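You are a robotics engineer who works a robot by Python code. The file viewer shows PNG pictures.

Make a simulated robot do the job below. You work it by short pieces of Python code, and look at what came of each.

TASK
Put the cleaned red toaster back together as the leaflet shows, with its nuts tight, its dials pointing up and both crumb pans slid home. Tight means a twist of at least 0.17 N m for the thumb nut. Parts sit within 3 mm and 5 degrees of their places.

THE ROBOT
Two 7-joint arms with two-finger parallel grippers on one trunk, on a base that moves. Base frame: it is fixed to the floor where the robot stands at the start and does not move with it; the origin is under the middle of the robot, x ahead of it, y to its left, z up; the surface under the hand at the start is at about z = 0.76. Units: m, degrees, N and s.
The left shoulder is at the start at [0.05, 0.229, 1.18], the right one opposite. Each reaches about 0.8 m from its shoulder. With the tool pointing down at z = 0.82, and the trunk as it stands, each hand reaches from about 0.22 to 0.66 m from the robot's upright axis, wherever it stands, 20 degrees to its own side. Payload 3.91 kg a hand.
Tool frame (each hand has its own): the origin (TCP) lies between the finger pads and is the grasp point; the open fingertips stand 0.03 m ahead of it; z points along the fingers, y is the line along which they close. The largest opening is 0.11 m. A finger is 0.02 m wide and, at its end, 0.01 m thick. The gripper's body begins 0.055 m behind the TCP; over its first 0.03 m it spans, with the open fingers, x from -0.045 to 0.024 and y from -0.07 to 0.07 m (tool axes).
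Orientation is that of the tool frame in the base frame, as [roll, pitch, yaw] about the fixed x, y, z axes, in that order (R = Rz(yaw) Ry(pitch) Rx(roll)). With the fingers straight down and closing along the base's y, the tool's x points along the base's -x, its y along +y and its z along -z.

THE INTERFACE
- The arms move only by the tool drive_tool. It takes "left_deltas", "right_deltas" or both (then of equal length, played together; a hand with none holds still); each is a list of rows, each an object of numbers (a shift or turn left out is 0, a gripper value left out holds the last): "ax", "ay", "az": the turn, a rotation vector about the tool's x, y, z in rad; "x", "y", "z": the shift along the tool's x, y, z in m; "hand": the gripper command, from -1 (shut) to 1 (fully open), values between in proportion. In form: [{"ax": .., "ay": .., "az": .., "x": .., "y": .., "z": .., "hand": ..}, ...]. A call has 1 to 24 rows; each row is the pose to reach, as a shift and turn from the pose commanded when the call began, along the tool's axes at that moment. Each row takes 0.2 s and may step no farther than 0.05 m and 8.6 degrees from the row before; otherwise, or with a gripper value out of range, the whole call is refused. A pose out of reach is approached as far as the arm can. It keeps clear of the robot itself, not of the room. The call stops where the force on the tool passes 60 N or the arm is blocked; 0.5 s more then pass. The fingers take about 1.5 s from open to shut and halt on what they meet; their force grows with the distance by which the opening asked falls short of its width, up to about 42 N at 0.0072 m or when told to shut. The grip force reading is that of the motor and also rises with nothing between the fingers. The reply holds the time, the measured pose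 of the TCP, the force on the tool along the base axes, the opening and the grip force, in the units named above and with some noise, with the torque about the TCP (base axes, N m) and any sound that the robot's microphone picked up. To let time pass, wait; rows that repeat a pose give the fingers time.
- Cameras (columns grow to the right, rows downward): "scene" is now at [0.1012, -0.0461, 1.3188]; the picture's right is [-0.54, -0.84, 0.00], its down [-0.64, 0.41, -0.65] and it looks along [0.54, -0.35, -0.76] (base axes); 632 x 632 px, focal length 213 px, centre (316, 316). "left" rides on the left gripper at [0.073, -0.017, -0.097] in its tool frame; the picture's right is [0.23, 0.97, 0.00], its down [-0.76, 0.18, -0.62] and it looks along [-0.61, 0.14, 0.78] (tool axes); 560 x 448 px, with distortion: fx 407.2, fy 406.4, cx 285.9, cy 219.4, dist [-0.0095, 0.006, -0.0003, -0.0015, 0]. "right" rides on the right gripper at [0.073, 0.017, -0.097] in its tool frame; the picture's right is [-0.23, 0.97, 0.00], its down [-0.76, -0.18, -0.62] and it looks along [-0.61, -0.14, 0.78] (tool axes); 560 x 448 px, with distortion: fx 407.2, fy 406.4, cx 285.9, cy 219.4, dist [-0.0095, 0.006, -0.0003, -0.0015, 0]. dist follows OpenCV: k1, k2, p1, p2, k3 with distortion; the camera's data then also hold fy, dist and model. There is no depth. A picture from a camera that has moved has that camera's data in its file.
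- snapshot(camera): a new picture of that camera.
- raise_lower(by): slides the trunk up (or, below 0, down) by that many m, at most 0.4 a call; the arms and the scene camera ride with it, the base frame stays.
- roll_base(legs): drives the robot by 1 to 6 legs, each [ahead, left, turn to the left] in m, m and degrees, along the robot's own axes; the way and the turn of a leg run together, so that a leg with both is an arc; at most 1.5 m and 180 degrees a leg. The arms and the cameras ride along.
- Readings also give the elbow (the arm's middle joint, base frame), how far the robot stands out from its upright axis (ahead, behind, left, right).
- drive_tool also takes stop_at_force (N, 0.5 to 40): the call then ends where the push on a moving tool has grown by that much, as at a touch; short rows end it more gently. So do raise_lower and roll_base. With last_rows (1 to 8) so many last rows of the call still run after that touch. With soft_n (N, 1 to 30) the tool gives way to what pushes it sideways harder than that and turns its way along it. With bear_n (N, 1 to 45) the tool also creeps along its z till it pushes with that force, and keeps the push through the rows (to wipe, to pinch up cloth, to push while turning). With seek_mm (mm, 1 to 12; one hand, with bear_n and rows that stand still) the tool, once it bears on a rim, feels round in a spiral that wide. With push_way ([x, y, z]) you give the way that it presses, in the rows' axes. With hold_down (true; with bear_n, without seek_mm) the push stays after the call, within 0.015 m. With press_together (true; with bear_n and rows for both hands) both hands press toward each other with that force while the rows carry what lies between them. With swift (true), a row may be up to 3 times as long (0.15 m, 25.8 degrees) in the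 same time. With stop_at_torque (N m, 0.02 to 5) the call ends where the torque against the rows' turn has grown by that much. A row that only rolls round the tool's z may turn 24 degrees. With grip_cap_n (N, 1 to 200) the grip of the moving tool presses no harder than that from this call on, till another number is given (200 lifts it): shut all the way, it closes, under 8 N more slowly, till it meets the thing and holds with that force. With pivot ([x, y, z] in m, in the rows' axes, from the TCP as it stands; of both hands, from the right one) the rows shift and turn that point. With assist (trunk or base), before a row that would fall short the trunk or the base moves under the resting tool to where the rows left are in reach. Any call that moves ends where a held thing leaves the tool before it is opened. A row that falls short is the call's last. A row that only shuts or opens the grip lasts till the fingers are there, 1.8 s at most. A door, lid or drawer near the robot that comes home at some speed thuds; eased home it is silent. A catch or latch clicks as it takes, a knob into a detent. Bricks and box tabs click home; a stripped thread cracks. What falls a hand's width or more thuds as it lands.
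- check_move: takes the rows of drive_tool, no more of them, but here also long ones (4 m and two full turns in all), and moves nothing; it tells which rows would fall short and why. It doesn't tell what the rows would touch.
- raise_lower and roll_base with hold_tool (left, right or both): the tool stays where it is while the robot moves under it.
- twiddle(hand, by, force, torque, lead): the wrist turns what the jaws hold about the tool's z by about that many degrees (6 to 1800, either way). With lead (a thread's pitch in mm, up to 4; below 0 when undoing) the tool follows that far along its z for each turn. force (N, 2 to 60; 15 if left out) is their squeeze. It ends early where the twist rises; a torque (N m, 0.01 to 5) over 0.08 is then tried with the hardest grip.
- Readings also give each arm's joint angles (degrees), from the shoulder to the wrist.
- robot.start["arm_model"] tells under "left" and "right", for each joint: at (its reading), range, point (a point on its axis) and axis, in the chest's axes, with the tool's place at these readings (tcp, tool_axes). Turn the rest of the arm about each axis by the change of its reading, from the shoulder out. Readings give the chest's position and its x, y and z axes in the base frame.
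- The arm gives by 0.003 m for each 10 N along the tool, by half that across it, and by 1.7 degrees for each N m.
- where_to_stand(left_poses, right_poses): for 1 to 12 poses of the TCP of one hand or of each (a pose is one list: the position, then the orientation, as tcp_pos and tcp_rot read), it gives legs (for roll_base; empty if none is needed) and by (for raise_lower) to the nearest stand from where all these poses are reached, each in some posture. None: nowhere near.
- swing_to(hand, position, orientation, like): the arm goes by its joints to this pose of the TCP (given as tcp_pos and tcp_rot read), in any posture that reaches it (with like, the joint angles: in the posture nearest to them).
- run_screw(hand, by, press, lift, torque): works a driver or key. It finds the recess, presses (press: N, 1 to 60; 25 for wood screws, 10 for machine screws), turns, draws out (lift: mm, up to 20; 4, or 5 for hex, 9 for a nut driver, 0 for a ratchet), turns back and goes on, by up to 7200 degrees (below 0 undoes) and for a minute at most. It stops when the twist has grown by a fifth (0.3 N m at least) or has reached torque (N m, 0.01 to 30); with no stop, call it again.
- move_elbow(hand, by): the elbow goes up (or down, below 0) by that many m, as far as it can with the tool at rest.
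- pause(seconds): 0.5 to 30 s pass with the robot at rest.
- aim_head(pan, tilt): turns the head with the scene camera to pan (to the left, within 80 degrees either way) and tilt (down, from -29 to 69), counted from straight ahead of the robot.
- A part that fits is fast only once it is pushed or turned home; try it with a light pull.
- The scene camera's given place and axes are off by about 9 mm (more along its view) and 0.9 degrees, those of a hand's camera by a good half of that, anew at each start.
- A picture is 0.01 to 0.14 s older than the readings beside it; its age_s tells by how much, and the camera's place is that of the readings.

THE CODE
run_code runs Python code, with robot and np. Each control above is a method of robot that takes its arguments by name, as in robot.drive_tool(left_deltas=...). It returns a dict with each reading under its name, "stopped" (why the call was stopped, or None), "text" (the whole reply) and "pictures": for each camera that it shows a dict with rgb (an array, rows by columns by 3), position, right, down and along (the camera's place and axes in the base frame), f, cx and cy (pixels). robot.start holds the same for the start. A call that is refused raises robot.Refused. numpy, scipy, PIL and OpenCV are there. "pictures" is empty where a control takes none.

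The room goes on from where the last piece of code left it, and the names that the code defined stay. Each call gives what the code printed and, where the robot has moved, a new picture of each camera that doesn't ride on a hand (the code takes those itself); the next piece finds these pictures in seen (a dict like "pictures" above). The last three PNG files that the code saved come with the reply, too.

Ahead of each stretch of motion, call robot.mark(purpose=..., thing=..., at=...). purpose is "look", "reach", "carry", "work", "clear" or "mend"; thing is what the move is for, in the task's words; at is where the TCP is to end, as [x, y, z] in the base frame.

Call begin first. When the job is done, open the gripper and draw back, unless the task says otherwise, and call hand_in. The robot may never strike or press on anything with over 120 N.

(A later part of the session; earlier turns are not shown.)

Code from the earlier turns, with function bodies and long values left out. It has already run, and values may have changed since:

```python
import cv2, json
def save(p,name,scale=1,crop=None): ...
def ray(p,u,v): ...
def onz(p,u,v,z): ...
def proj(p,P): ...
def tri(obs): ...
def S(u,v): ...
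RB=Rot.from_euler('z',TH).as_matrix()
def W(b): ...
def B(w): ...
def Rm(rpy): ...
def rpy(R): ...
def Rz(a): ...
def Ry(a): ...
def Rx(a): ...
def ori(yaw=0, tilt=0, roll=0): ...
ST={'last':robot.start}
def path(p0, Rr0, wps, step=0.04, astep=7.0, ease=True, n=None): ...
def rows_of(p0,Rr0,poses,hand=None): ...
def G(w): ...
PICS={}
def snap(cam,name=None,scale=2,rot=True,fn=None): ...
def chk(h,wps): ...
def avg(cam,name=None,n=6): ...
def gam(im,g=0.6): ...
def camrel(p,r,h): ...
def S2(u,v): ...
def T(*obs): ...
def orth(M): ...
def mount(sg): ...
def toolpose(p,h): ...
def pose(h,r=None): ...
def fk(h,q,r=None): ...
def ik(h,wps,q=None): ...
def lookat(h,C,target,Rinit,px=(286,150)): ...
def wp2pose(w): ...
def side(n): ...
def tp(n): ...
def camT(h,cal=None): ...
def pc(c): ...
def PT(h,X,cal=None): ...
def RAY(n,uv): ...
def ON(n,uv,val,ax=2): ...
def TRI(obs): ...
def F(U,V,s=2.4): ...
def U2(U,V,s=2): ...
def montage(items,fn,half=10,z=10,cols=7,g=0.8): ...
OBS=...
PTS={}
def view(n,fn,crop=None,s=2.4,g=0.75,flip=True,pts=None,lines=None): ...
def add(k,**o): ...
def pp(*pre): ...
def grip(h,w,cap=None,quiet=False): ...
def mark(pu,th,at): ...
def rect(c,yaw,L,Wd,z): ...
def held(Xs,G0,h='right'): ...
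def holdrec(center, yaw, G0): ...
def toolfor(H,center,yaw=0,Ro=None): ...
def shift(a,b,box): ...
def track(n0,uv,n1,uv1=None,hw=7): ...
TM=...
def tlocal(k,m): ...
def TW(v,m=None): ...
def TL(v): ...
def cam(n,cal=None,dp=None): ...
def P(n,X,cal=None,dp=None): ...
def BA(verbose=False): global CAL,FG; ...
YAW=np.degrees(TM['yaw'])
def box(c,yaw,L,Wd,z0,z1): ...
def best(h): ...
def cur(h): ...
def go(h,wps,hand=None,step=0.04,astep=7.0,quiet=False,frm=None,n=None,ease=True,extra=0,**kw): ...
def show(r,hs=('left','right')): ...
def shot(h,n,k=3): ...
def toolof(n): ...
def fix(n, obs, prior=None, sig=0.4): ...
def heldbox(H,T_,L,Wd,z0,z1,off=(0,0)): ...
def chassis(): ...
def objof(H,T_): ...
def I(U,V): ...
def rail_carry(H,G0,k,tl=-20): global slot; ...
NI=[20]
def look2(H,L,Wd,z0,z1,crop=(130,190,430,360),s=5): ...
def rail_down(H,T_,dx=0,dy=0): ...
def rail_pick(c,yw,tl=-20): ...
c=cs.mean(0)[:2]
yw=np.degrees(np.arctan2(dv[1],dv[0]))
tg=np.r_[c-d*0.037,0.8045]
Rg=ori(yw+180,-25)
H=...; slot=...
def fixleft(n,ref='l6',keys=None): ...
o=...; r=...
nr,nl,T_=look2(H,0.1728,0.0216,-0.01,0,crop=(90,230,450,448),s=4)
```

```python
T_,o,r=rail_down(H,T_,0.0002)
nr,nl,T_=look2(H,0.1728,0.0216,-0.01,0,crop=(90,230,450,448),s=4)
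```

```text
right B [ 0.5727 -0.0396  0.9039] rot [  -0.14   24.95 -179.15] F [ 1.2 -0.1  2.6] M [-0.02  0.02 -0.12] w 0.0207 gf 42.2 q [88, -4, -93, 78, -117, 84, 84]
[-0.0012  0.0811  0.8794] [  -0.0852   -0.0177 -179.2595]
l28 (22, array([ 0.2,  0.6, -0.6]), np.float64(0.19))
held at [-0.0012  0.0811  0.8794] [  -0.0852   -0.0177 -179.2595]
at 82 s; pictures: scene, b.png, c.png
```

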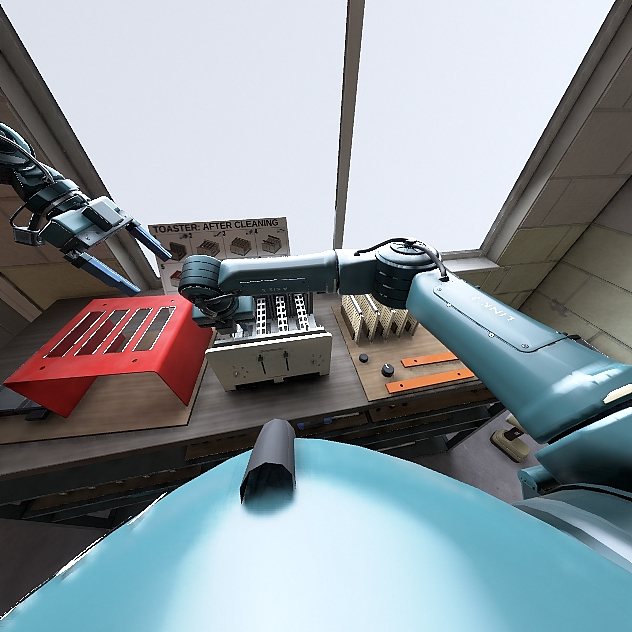

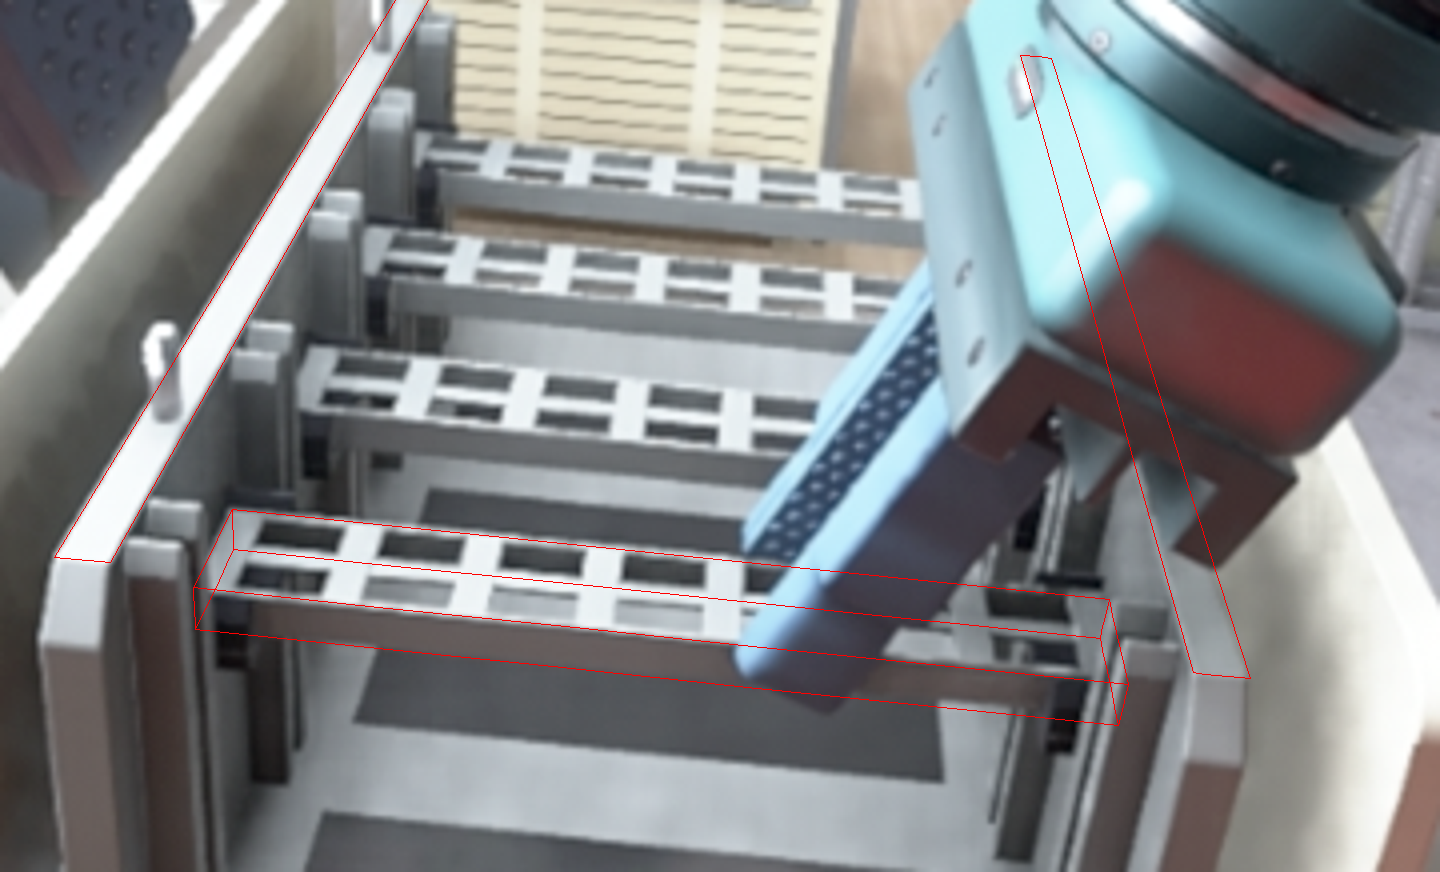

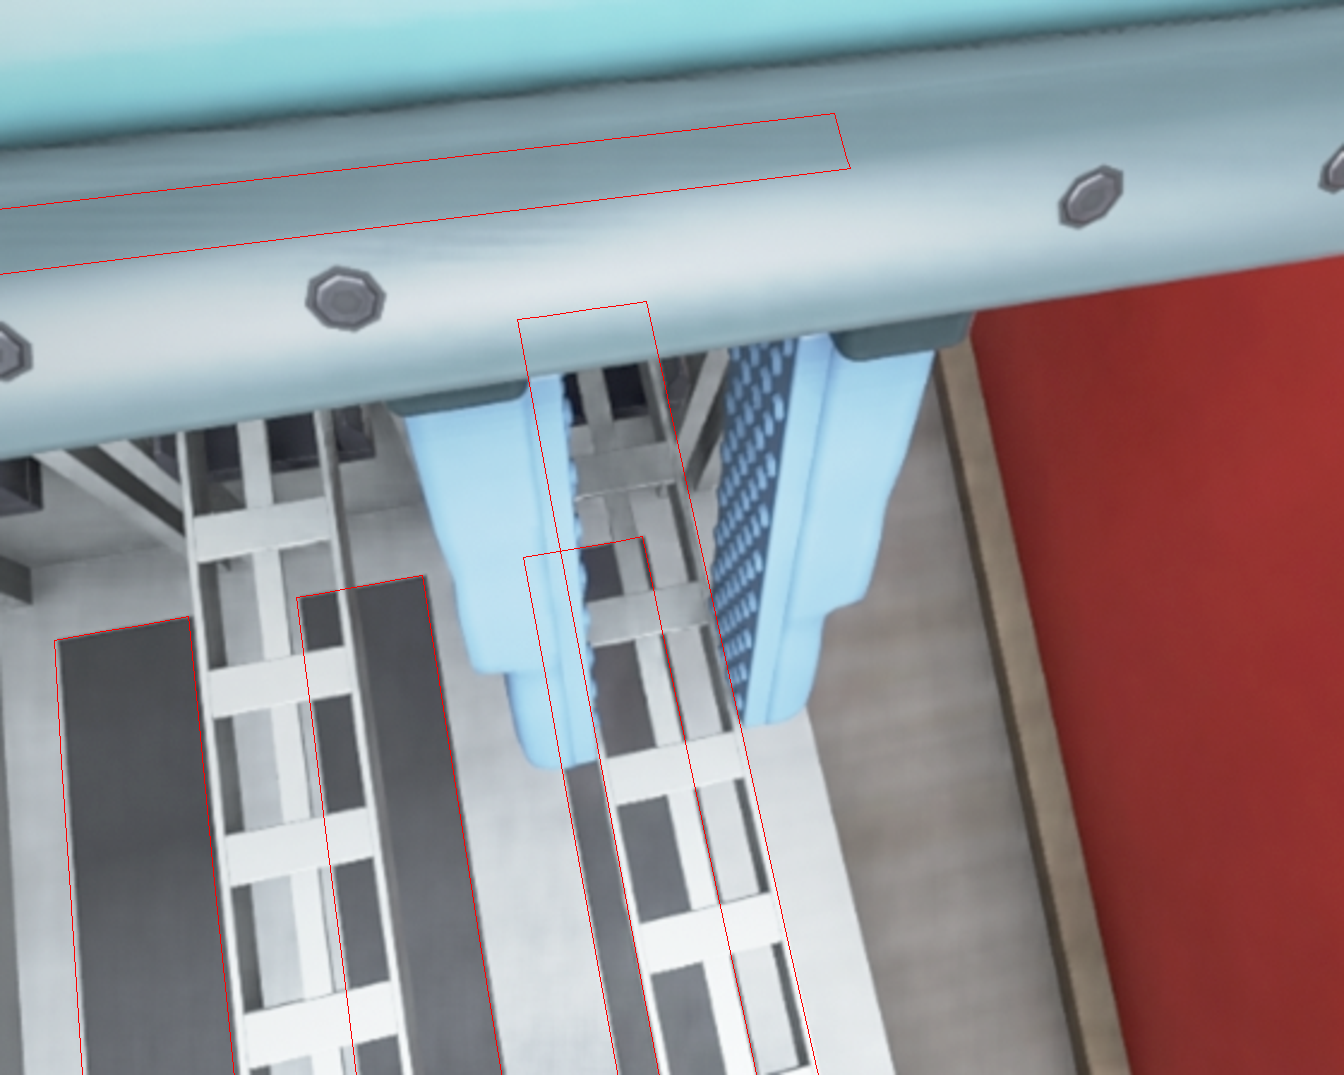

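```python
p0,Rr=cur('right')
mark('clear','rail',p0+[0,0,0.06]); grip('right',0.032,quiet=True)
go('right',[(p0+[-0.003,0,0.06],Rr)],quiet=True,n=2)
CY=[-0.356-0.045*i for i in range(5)]
mark('reach','heating card',[0.654,CY[0],0.897])
wp=[([0.60,-0.2,1.0],ori(180,-20)),([0.645,CY[0],0.985],ori(180,-15))]
r=go('right',wp,hand=G(0.03),step=0.045)
shot('right','r30'); view('r30','a.png',lines=[rect([0.659,y,0],0,0.173,0.004,0.884) for y in CY])
shot('left','l30'); print(fixleft('l30')); view('l30','b.png',(90,160,450,448),4,lines=[rect(TW([0,(k-1.5)*TM['p'],0]),YAW,0.1728,0.0216,0.8795) for k in range(4)])
```

```text
right B [ 0.6435 -0.3541  0.9841] rot [ -0.09  15.42 179.82] F [-0.5  0.2  1. ] M [-0.02  0.02  0.04] w 0.0293 gf 0.1 q [92, 39, -82, 87, -100, 89, 47]
(32, array([-0.3,  1.1,  0.1]), np.float64(0.2))
at 85 s; pictures: scene, a.png, b.png
```

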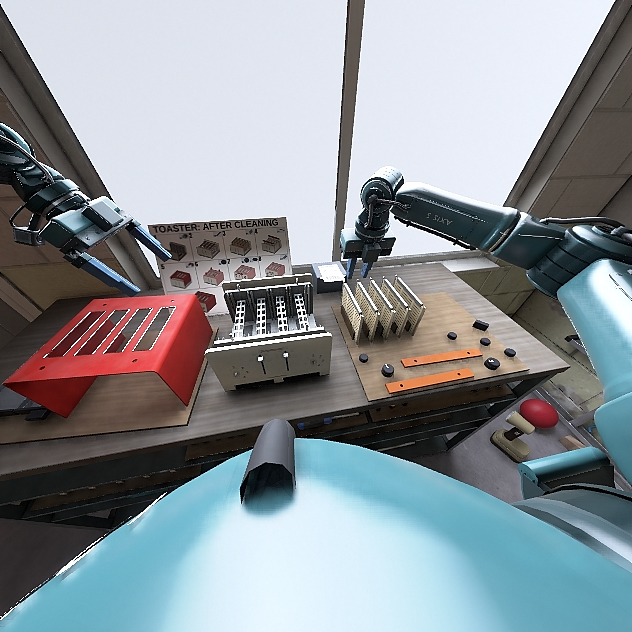

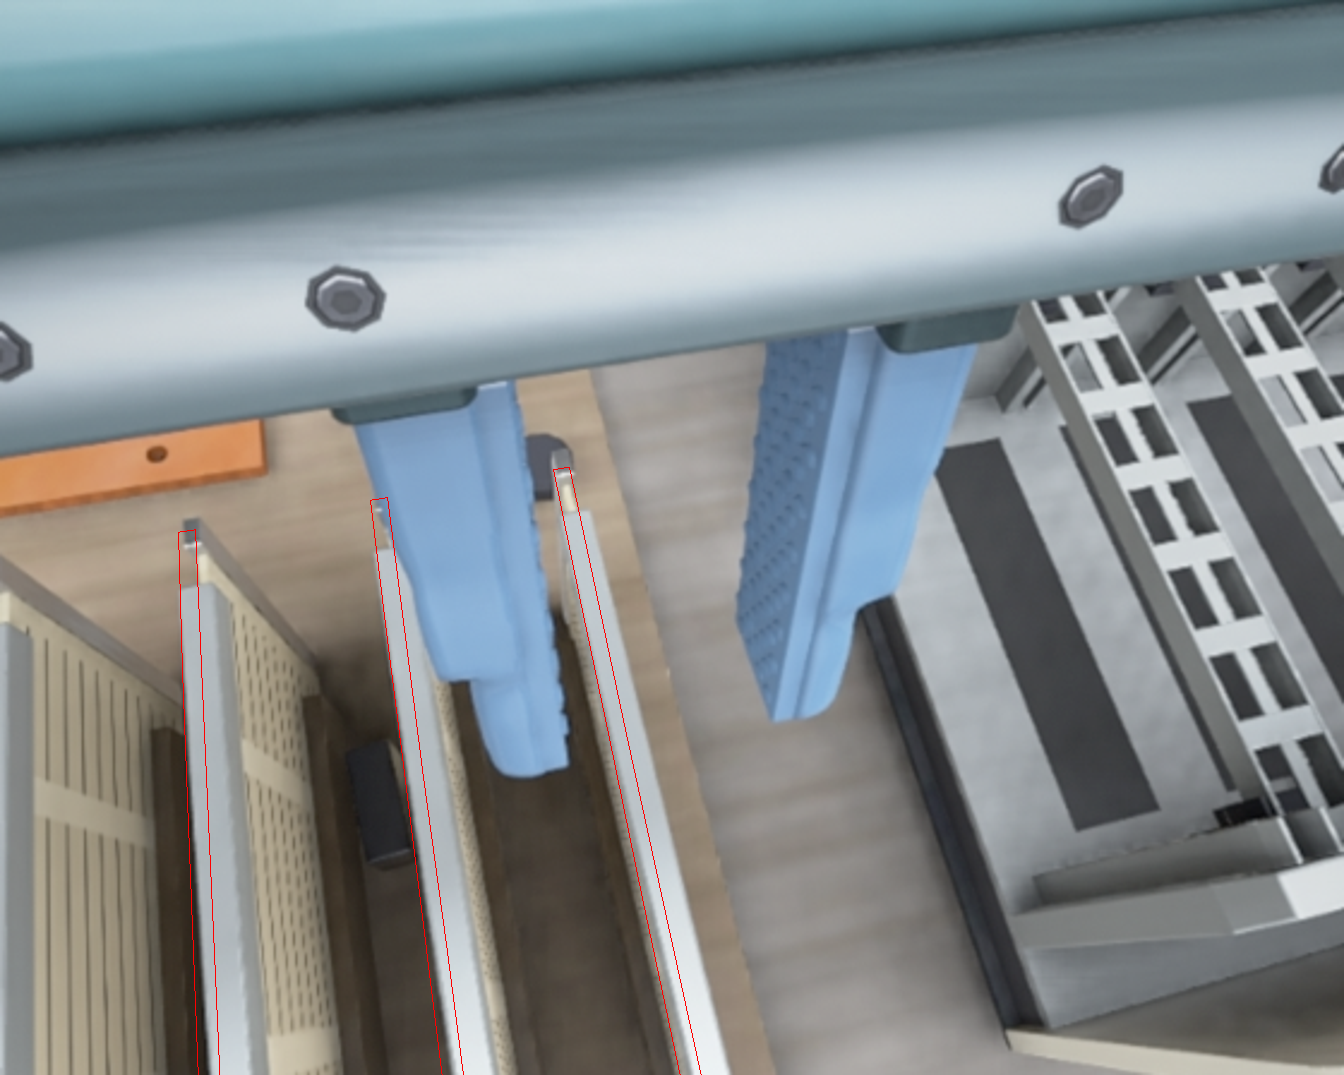

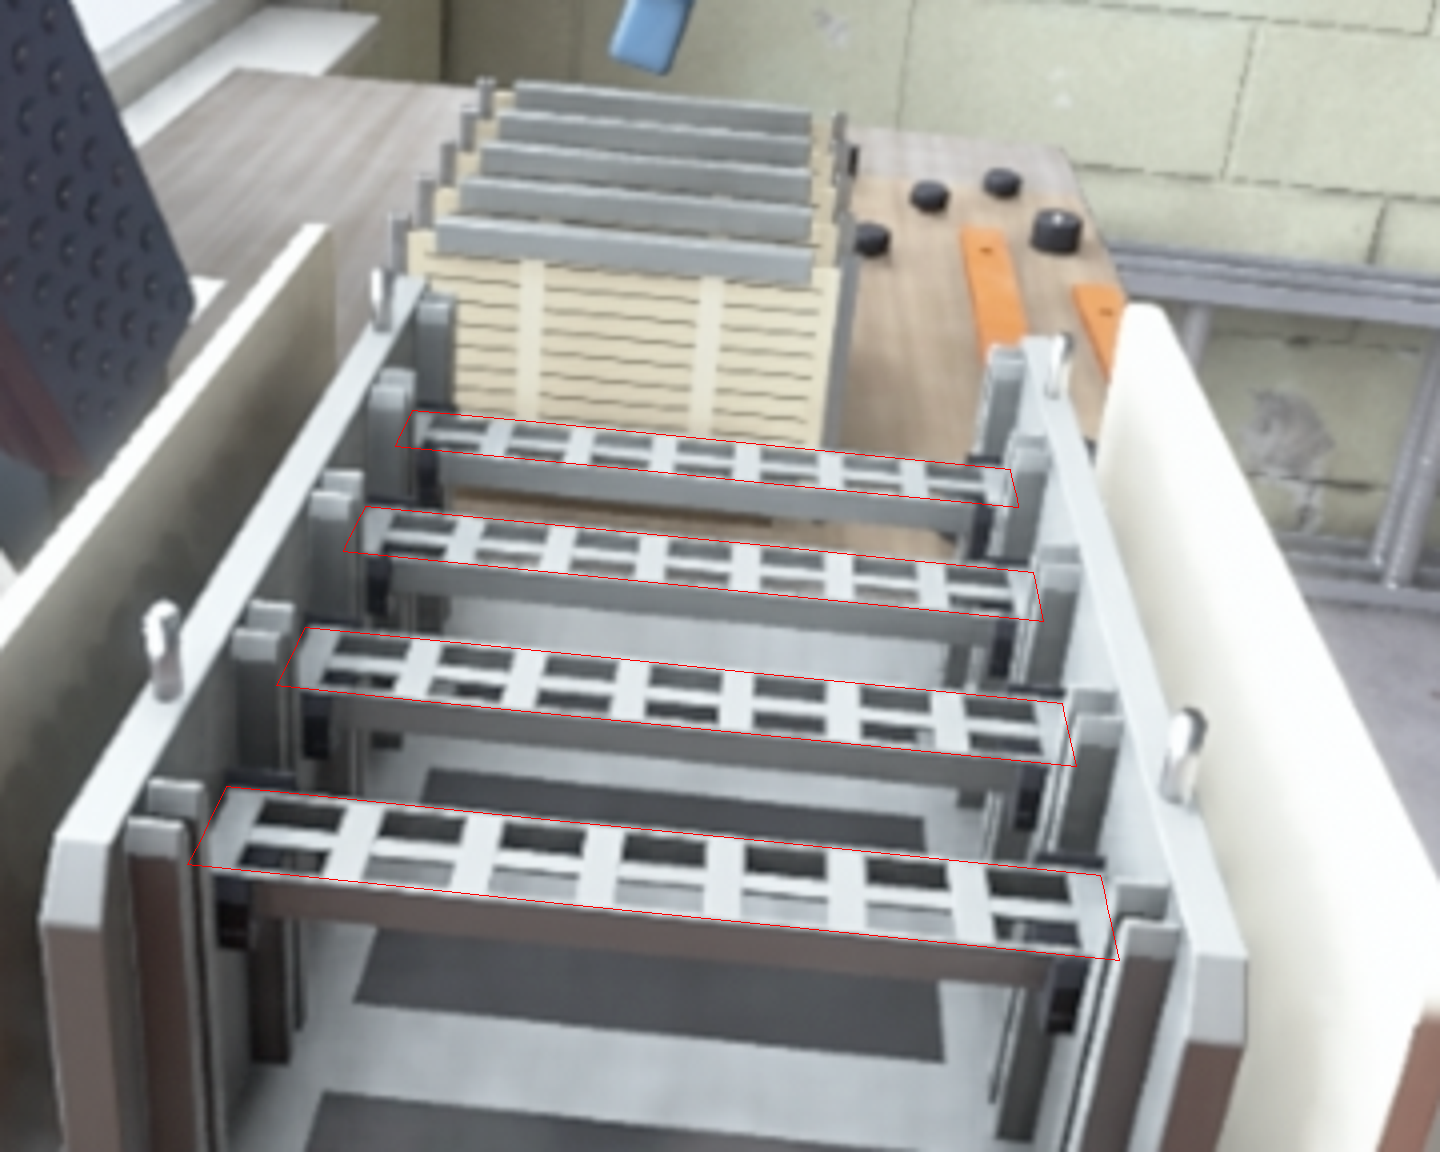

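```python
print(fix('r30',[(PTS['d1g'],F(999,438)),(PTS['d1c'],F(1159,808)),(PTS['d1b'],F(1077,830)),(PTS['h2a'],F(157,454)),(TW(tlocal('d2f',TM)),F(1187,402))]))
def L30(U,V): return np.array([560,448])-np.array([U/4+90,V/4+160])
print('post1',TRI({'r30':F(561,457),'l30':L30(850,256),'r7':F(70,704)}))
print('post3',TRI({'r30':F(190,527),'r1':U2(787,478)}))
print('chan1',TRI({'r30':F(591,511),'l30':L30(812,252)}))
for uv in [(562,512),(591,511),(683,1075),(727,1075),(378,549),(453,1075),(496,1075),(182,589),(213,584),(203,1075),(248,1075)]: print(uv,ON('r30',F(*uv),0.884))
for uv in [(389,213),(437,220),(437,249),(812,252),(812,282),(858,256)]: print(uv,ON('l30',L30(*uv),-0.352,1))
print(ON('l6',np.array([560,448])-np.array([1045/9+180,1078/9+170]),-0.354,1))
```

```text
(array([ 1.8, -0. ,  0.8]), np.float64(0.41))
post1 (array([ 0.5718, -0.3552,  0.8838]), {'r30': array([-0.9, -1.6]), 'l30': array([-0.4,  0.2]), 'r7': array([0.6, 0.6])})
post3 (array([ 0.5727, -0.4461,  0.8832]), {'r30': array([ 0.4, -0.1]), 'r1': array([ 0.2, -0.1])})
chan1 (array([ 0.5869, -0.3512,  0.8848]), {'r30': array([0.3, 0.8]), 'l30': array([ 0.3, -0.1])})
(562, 512) [ 0.5859 -0.3581  0.884 ]
(591, 511) [ 0.587  -0.3511  0.884 ]
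(683, 1075) [ 0.7119 -0.3574  0.884 ]
(727, 1075) [ 0.7138 -0.3489  0.884 ]
(378, 549) [ 0.5873 -0.4029  0.884 ]
(453, 1075) [ 0.7018 -0.4011  0.884 ]
(496, 1075) [ 0.7037 -0.393   0.884 ]
(182, 589) [ 0.5888 -0.448   0.884 ]
(213, 584) [ 0.5889 -0.441   0.884 ]
(203, 1075) [ 0.6912 -0.4475  0.884 ]
(248, 1075) [ 0.6931 -0.4392  0.884 ]
(389, 213) [ 0.7429 -0.352   0.8829]
(437, 220) [ 0.7249 -0.352   0.8821]
(437, 249) [ 0.7248 -0.352   0.8706]
(812, 252) [ 0.5864 -0.352   0.8848]
(812, 282) [ 0.5851 -0.352   0.8729]
(858, 256) [ 0.5695 -0.352   0.8851]
[ 0.5694 -0.354   0.7701]
at 85 s; pictures: none, as the robot has not moved
```

```python
def card_grasp(c,yw,frm=None):
    d=np.array([np.cos(np.radians(yw)),np.sin(np.radians(yw))])
    tg=np.r_[np.array(c)-d*0.005,0.897]; Rg=ori(180+yw,-15)
    go('right',[(tg+[0,0,0.03],Rg),(tg,Rg)],frm=frm,step=0.025,quiet=True)
    r=grip('right',0,cap=35)
    G0=cur('right'); H=holdrec([c[0],c[1],0.884],180+yw,G0); Rt=RB.T@G0[1]
    yv=np.degrees(np.arctan2(-Rt[0,1],Rt[1,1]))
    Ro=H[1].copy(); ey=np.array([0,1.,0]); ey*=np.sign(Ro[:,1]@ey); ex=Ro[:,0]-(Ro[:,0]@ey)*ey; ex/=np.linalg.norm(ex)
    return (H[0]*[1,0,1],np.stack([ex,ey,np.cross(ex,ey)],1)),G0
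def card_carry(H,G0,k):
    global slot
    slot=TW([0,(k-2)*TM['p'],0])
    mark('carry','heating card',toolfor(H,slot+[0,0,0.909],180+YAW)[0])
    hv=toolfor(H,slot+[0,0,1.031],180+YAW)
    r=go('right',[(G0[0]+[0,0,0.06],G0[1]),(G0[0]+[-0.003,0.003,0.125],G0[1]),(G0[0]+[-0.02,0.03,0.165],G0[1]),(hv[0]+[0.003,-0.03,0.02],hv[1]),(hv[0]+[0,0,0.012],hv[1]),hv],step=0.04,extra=1)
    return r
def look3(H,crop=(90,200,450,448),s=4):
    NI[0]+=1; nr,nl=f'r{NI[0]}',f'l{NI[0]}'
    shot('right',nr);shot('left',nl);print(nl,fixleft(nl))
    T_=toolof(nr); o,Ro=objof(H,T_); print('top at',TL(o),'bottom at',TL(o+Ro@[0,0,-0.114]),rpy(Ro))
    hb=heldbox(H,T_,0.1734,0.004,-0.114,0)
    view(nl,'b.png',crop,s,lines=hb+chassis()[:2]); view(nr,'c.png',lines=chassis()[:2]+[rect(TW([0,(k-1.5)*TM['p'],0]),YAW,0.1728,0.0216,0.8795) for k in range(4)]+hb[0:1],pts=[TW(tlocal(f'rf{a}{i}',TM)) for a in 'fw' for i in range(10)])
    return nr,nl,T_
NI[0]=30
H,G0=card_grasp([0.656,-0.3538],0.7,frm=toolof('r30'))
card_carry(H,G0,0)
nr,nl,T_=look3(H,crop=(150,120,410,330),s=5.5)
```

```text
right B [ 0.6491 -0.3532  0.8949] rot [  -0.12   14.92 -179.09] F [-1.1  0.2 -0.8] M [-0.03  0.01  0.02] w 0.0067 gf 37.5 q [83, 39, -85, 86, -106, 80, 47]
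right B [ 0.6074 -0.2261  1.0447] rot [   0.23   14.85 -179.11] F [-1.  -0.2  0.1] M [-0.01  0.04  0.  ] w 0.0067 gf 37.0 q [99, 23, -80, 86, -96, 97, 62]
l31 (30, array([-0.3,  1. ,  0.2]), np.float64(0.25))
top at [ 0.0016 -0.106   1.0338] bottom at [ 0.0014 -0.1064  0.9198] [   0.2193   -0.0673 -179.1683]
at 90 s; pictures: scene, b.png, c.png
```

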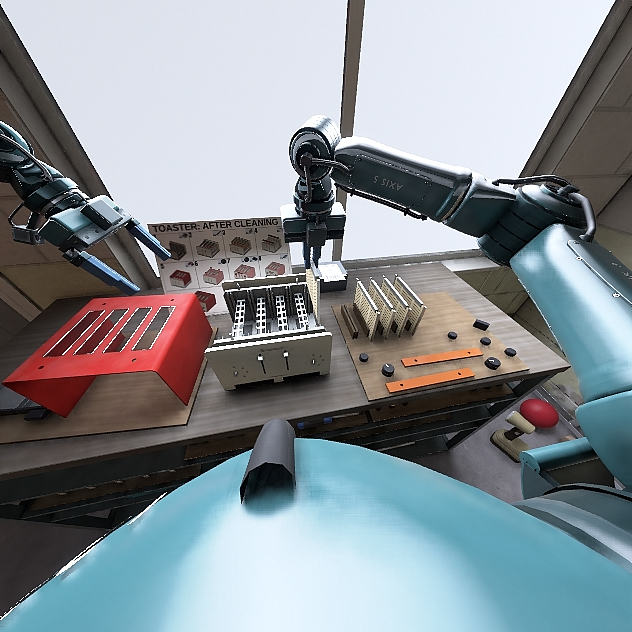

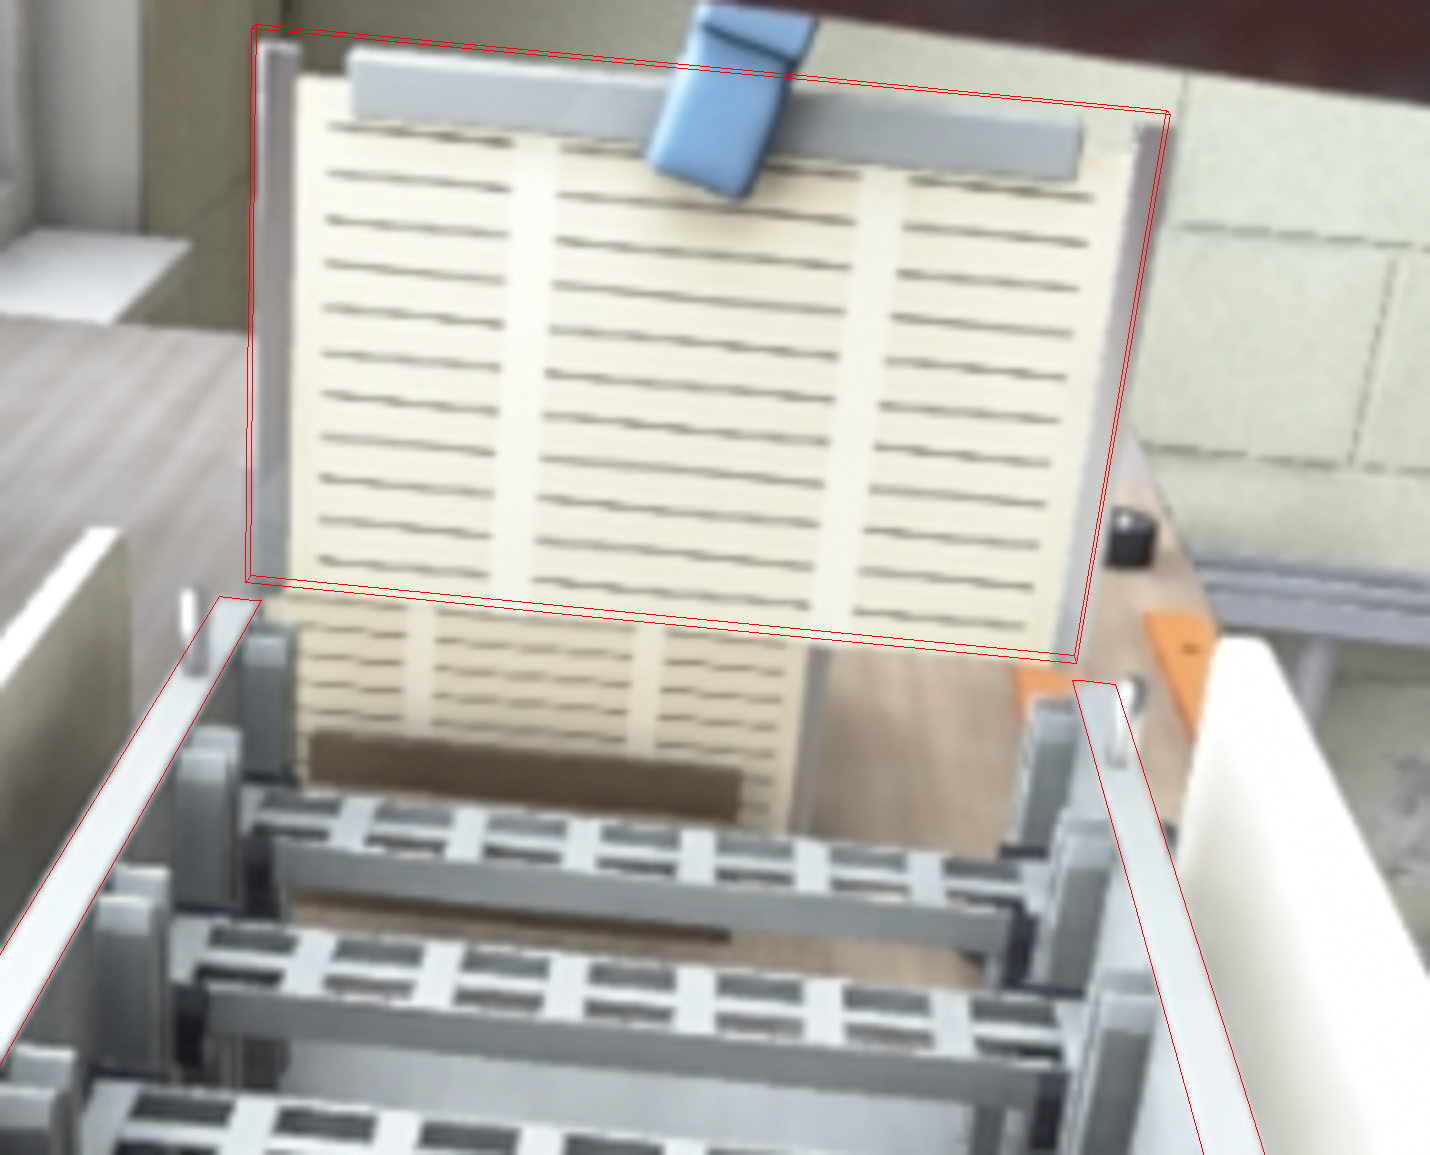

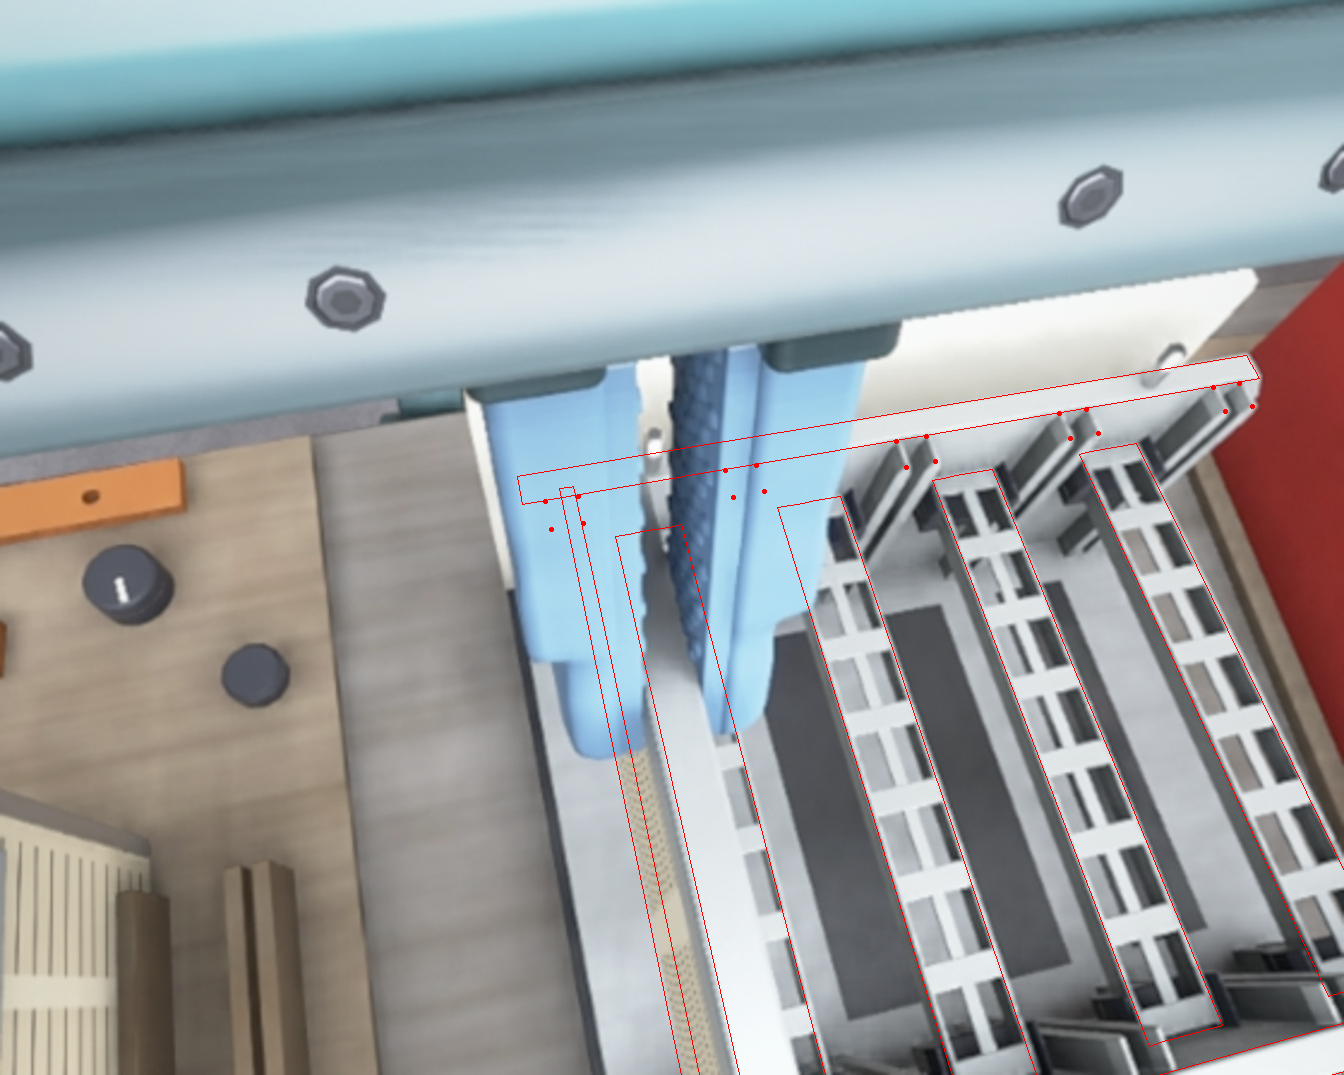

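```python
hb=heldbox(H,T_,0.1734,0.004,-0.114,0)
A=view(nr,'a.png',(360,135,540,235),8,1.2,pts=[TW(tlocal(f'rf{a}{i}',TM)) for a in 'fw' for i in range(10)])
Bv=view(nr,'b.png',(240,300,340,448),8,1.0,lines=hb[0:2])
```

```text
at 90 s; pictures: a.png, b.png
```

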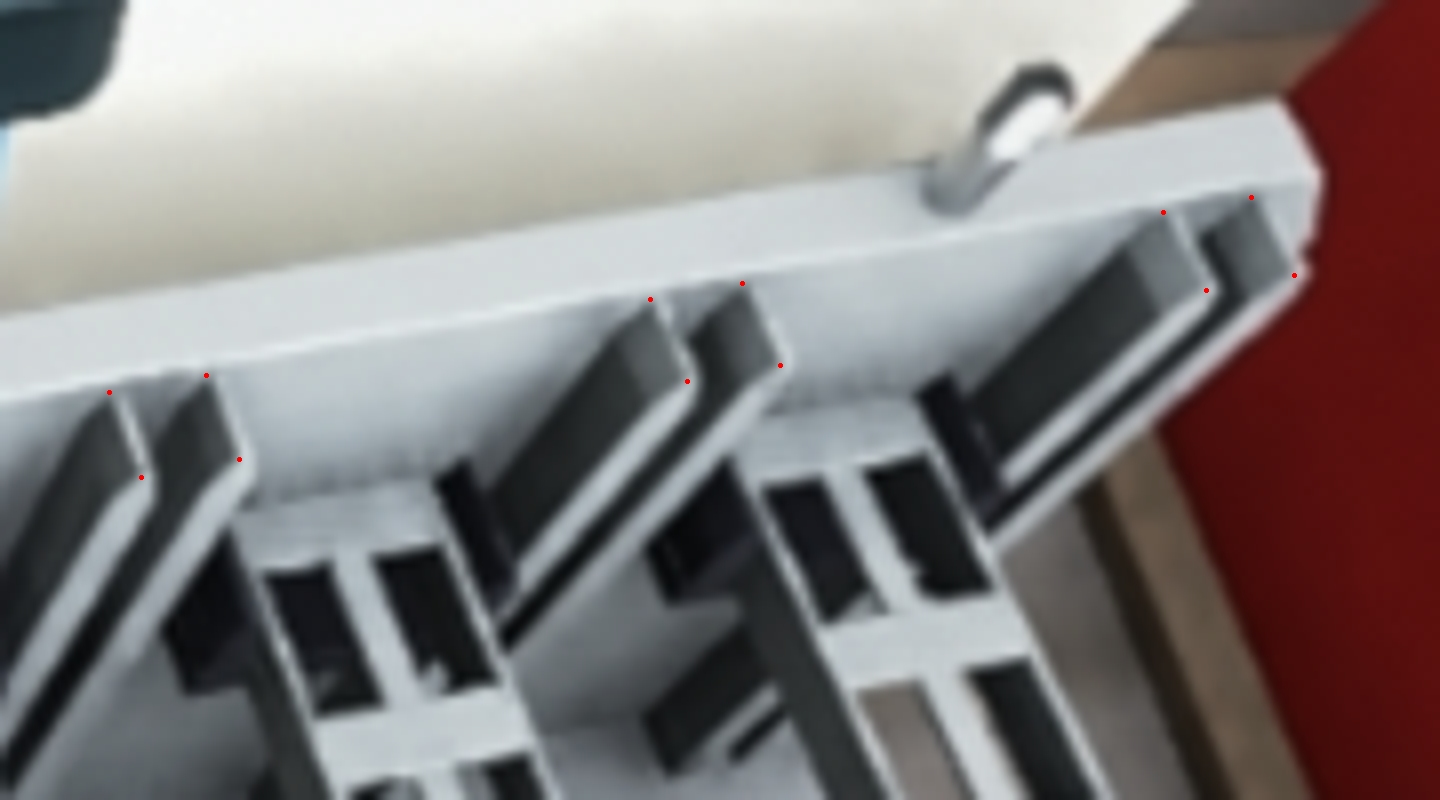

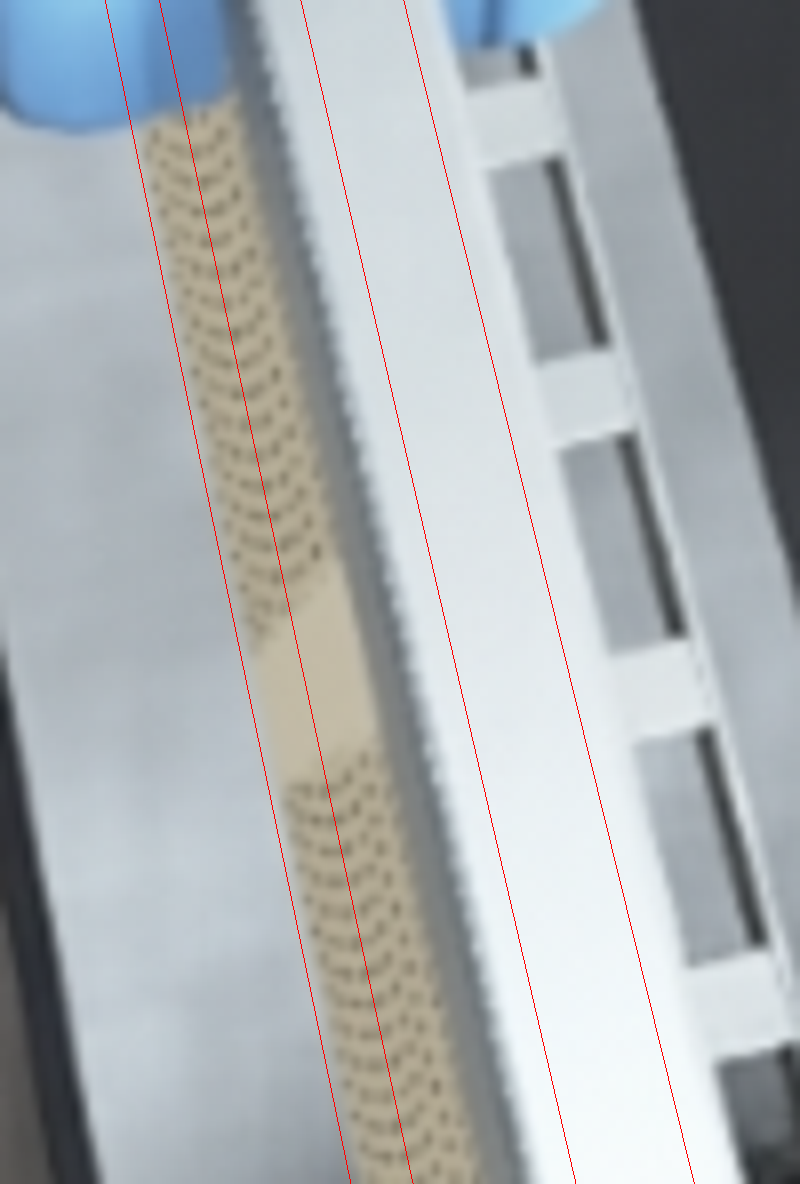

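```python
def card_down(H,T_,dx=0,dy=0):
    t3=toolfor(H,slot+[dx,dy,1.028],180+YAW); t4=toolfor(H,slot+[dx,dy,0.9075],180+YAW)
    mark('work','heating card',t4[0])
    r=go('right',[t3,t4],frm=T_,step=0.007,stop_at_force=6)
    T2=cur('right'); o,Ro=objof(H,T2); print(TL(o),rpy(Ro)); return T2,o,r
T_,o,r=card_down(H,T_,0.0007,0.0003)
nr,nl,T_=look3(H,crop=(150,190,410,350),s=5.5)
```

```text
STOPPED: stopped in row 20 (right hand): the force on the tool changed by as much as was asked; the commanded pose now lies on the row's line, as far along as the tool got
right B [ 0.6062 -0.2283  0.9206] rot [   0.19   14.85 -179.18] F [0.2 0.4 0.2] M [-0.01  0.01 -0.03] w 0.0067 gf 38.1 q [88, 25, -87, 91, -106, 86, 65]
  > stopped in row 20 (right hand): the force on the tool changed by as much as was asked; the commanded pose now lies on the row's line, as far along as the tool got
[ 0.0003 -0.1082  0.9097] [   0.1814   -0.0673 -179.231 ]
l32 (31, array([-0.3,  1.1,  0.1]), np.float64(0.21))
top at [ 0.0003 -0.1082  0.9097] bottom at [ 0.0002 -0.1086  0.7957] [   0.1814   -0.0673 -179.231 ]
at 96 s; pictures: scene, b.png, c.png
```

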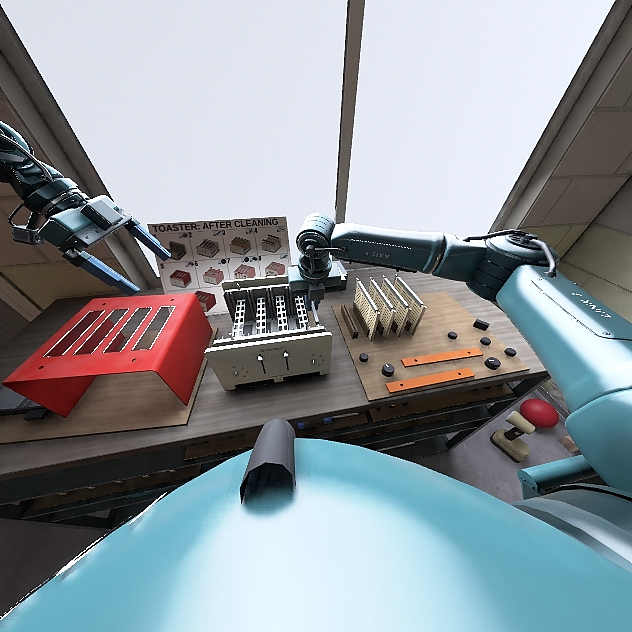

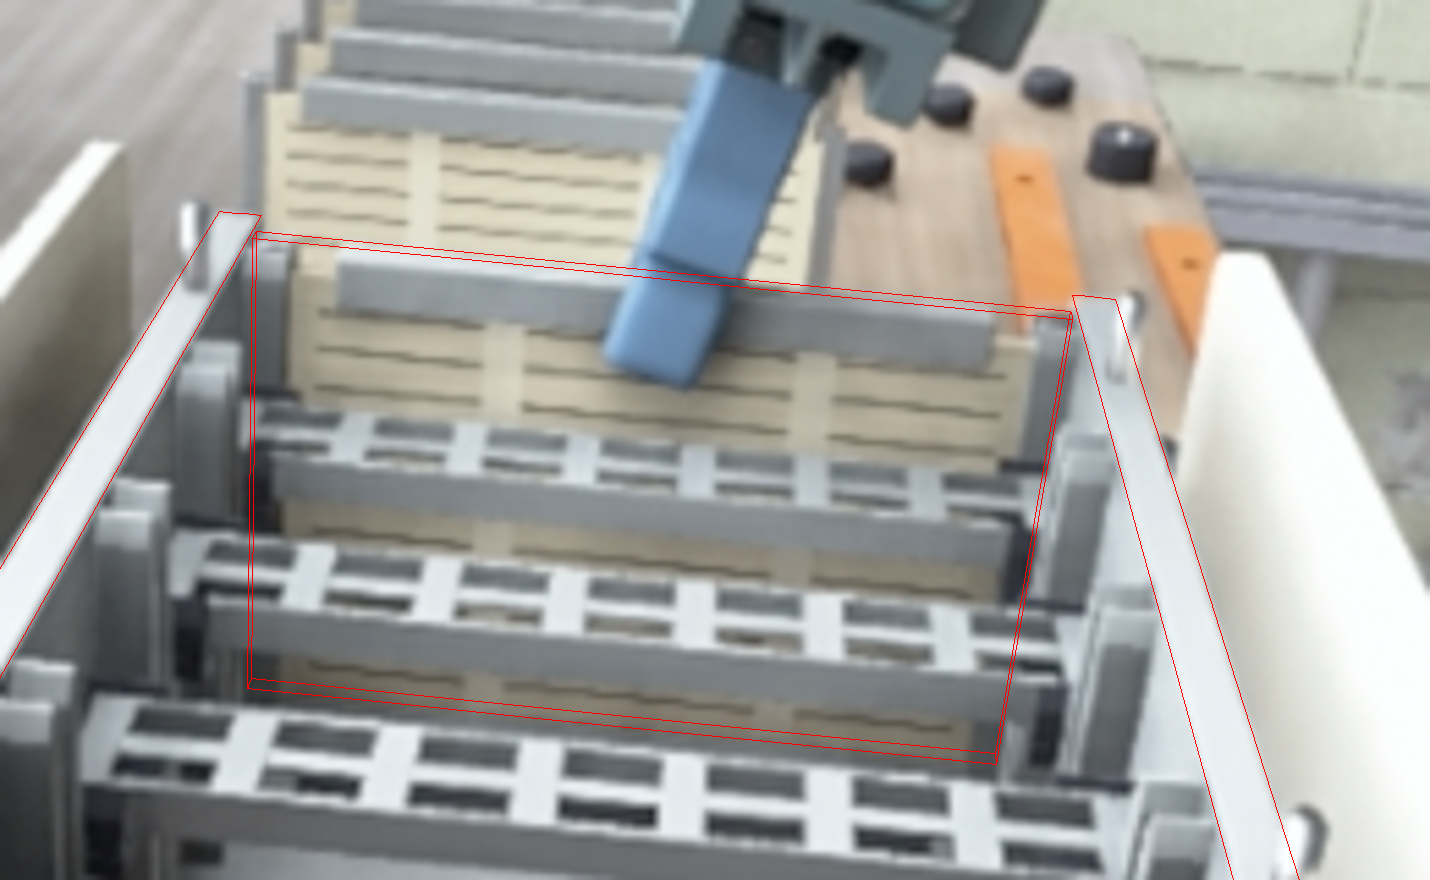

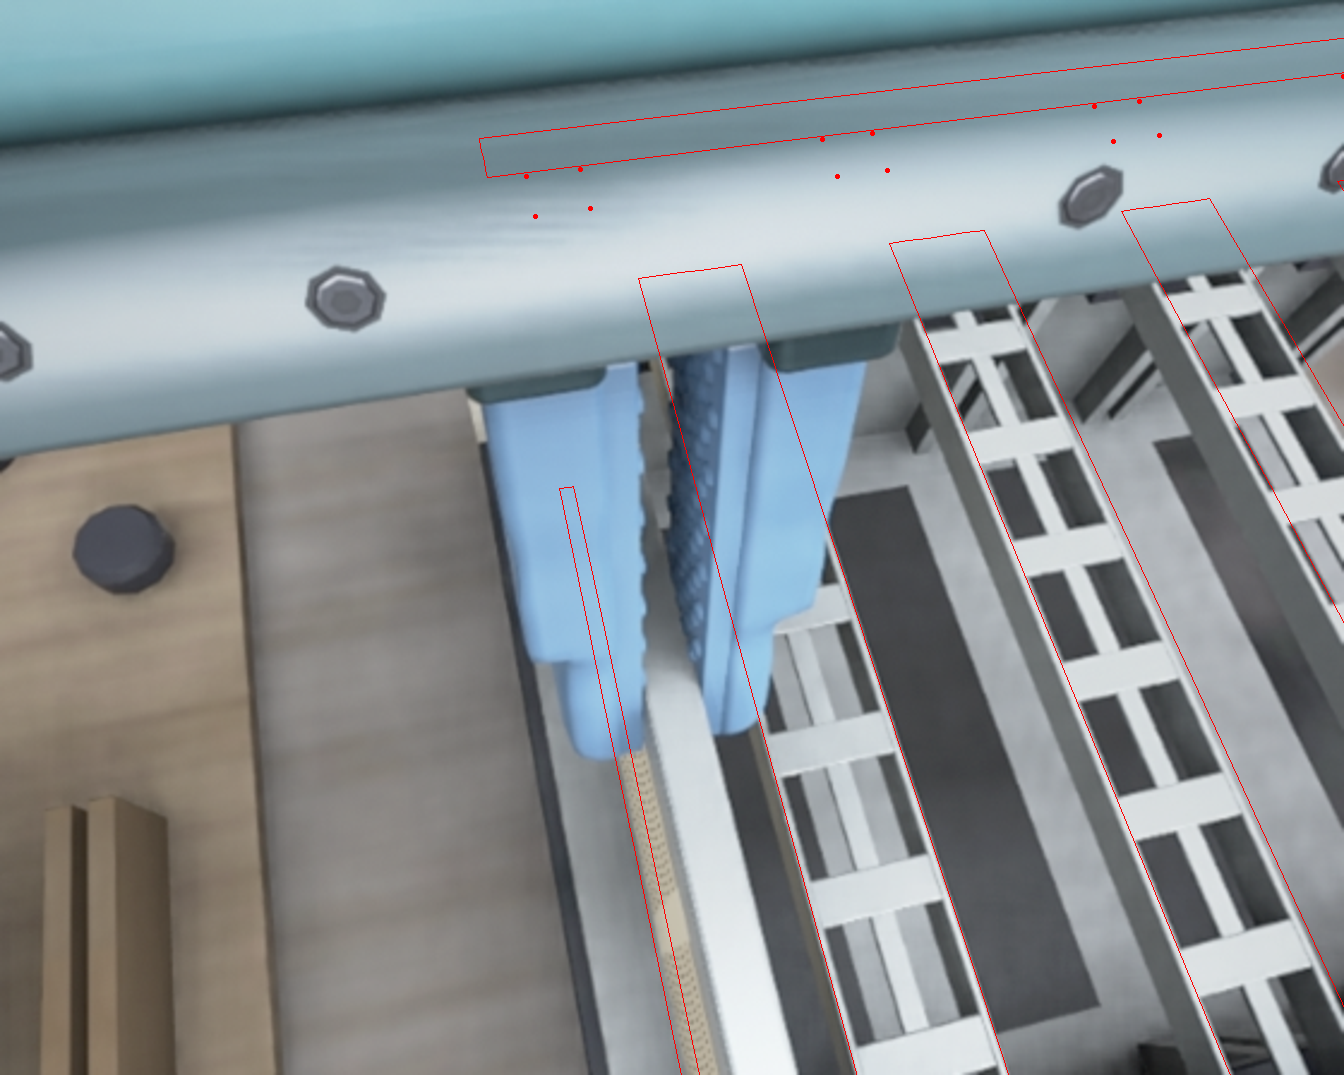

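```python
def card_next(c,yw,nm):
    p0,Rr=cur('right')
    mark('clear','heating card',p0+[0,0,0.04]); grip('right',0.024,quiet=True)
    d=np.array([np.cos(np.radians(yw)),np.sin(np.radians(yw))])
    tg=np.r_[np.array(c)-d*0.005,0.897]; Rg=ori(180+yw,-15)
    mark('reach','heating card',tg)
    go('right',[(p0+[0,0,0.03],Rr),(p0+[0.005,-0.025,0.055],Rr),(tg+[-0.003,0.02,0.06],Rg),(tg+[0,0,0.04],Rg)],hand=G(0.028),step=0.04)
    shot('right',nm)
def card_grasp(c,yw,frm=None):
    d=np.array([np.cos(np.radians(yw)),np.sin(np.radians(yw))])
    tg=np.r_[np.array(c)-d*0.005,0.898]; Rg=ori(180+yw,-15)
    go('right',[(tg,Rg)],frm=frm,step=0.02,quiet=True)
    r=grip('right',0,cap=35)
    G0=cur('right'); H=holdrec([c[0],c[1],0.883],180+yw,G0)
    Ro=H[1].copy(); ey=np.array([0,1.,0]); ey*=np.sign(Ro[:,1]@ey); ex=Ro[:,0]-(Ro[:,0]@ey)*ey; ex/=np.linalg.norm(ex)
    return (H[0]*[1,0,1],np.stack([ex,ey,np.cross(ex,ey)],1)),G0
card_next([0.657,-0.3978],1.0,'r40')
view('r40','a.png',lines=[rect([0.657,-0.3978,0],1,0.139,0.008,0.883),rect([0.658,-0.4437,0],0.7,0.139,0.008,0.883)])
H,G0=card_grasp([0.657,-0.3978],1.0)
card_carry(H,G0,1)
NI[0]=40
nr,nl,T_=look3(H,crop=(130,120,430,350),s=5)
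```

```text
right B [ 0.6509 -0.3972  0.9351] rot [  -0.09   14.76 -178.64] F [-0.  -0.4  0.7] M [ 0.02  0.01 -0.02] w 0.0279 gf 0.0 q [87, 44, -83, 86, -102, 83, 40]
right B [ 0.6547 -0.3982  0.8974] rot [   0.1    15.33 -179.12] F [-0.6  0.3 -0.5] M [-0.01 -0.01 -0.03] w 0.007 gf 38.4 q [84, 44, -84, 85, -105, 79, 41]
right B [ 0.6081 -0.1754  1.0469] rot [  -0.24   15.36 -179.3 ] F [ 1.1 -0.8 -0.6] M [ 0.02 -0.03 -0.02] w 0.007 gf 37.6 q [100, 15, -80, 81, -97, 97, 64]
l41 (25, array([-0.3,  1. ,  0. ]), np.float64(0.17))
top at [-0.0015 -0.0552  1.0325] bottom at [-0.0015 -0.0547  0.9185] [  -0.2308    0.0256 -179.2318]
at 104 s; pictures: scene, a.png, b.png, c.png
```

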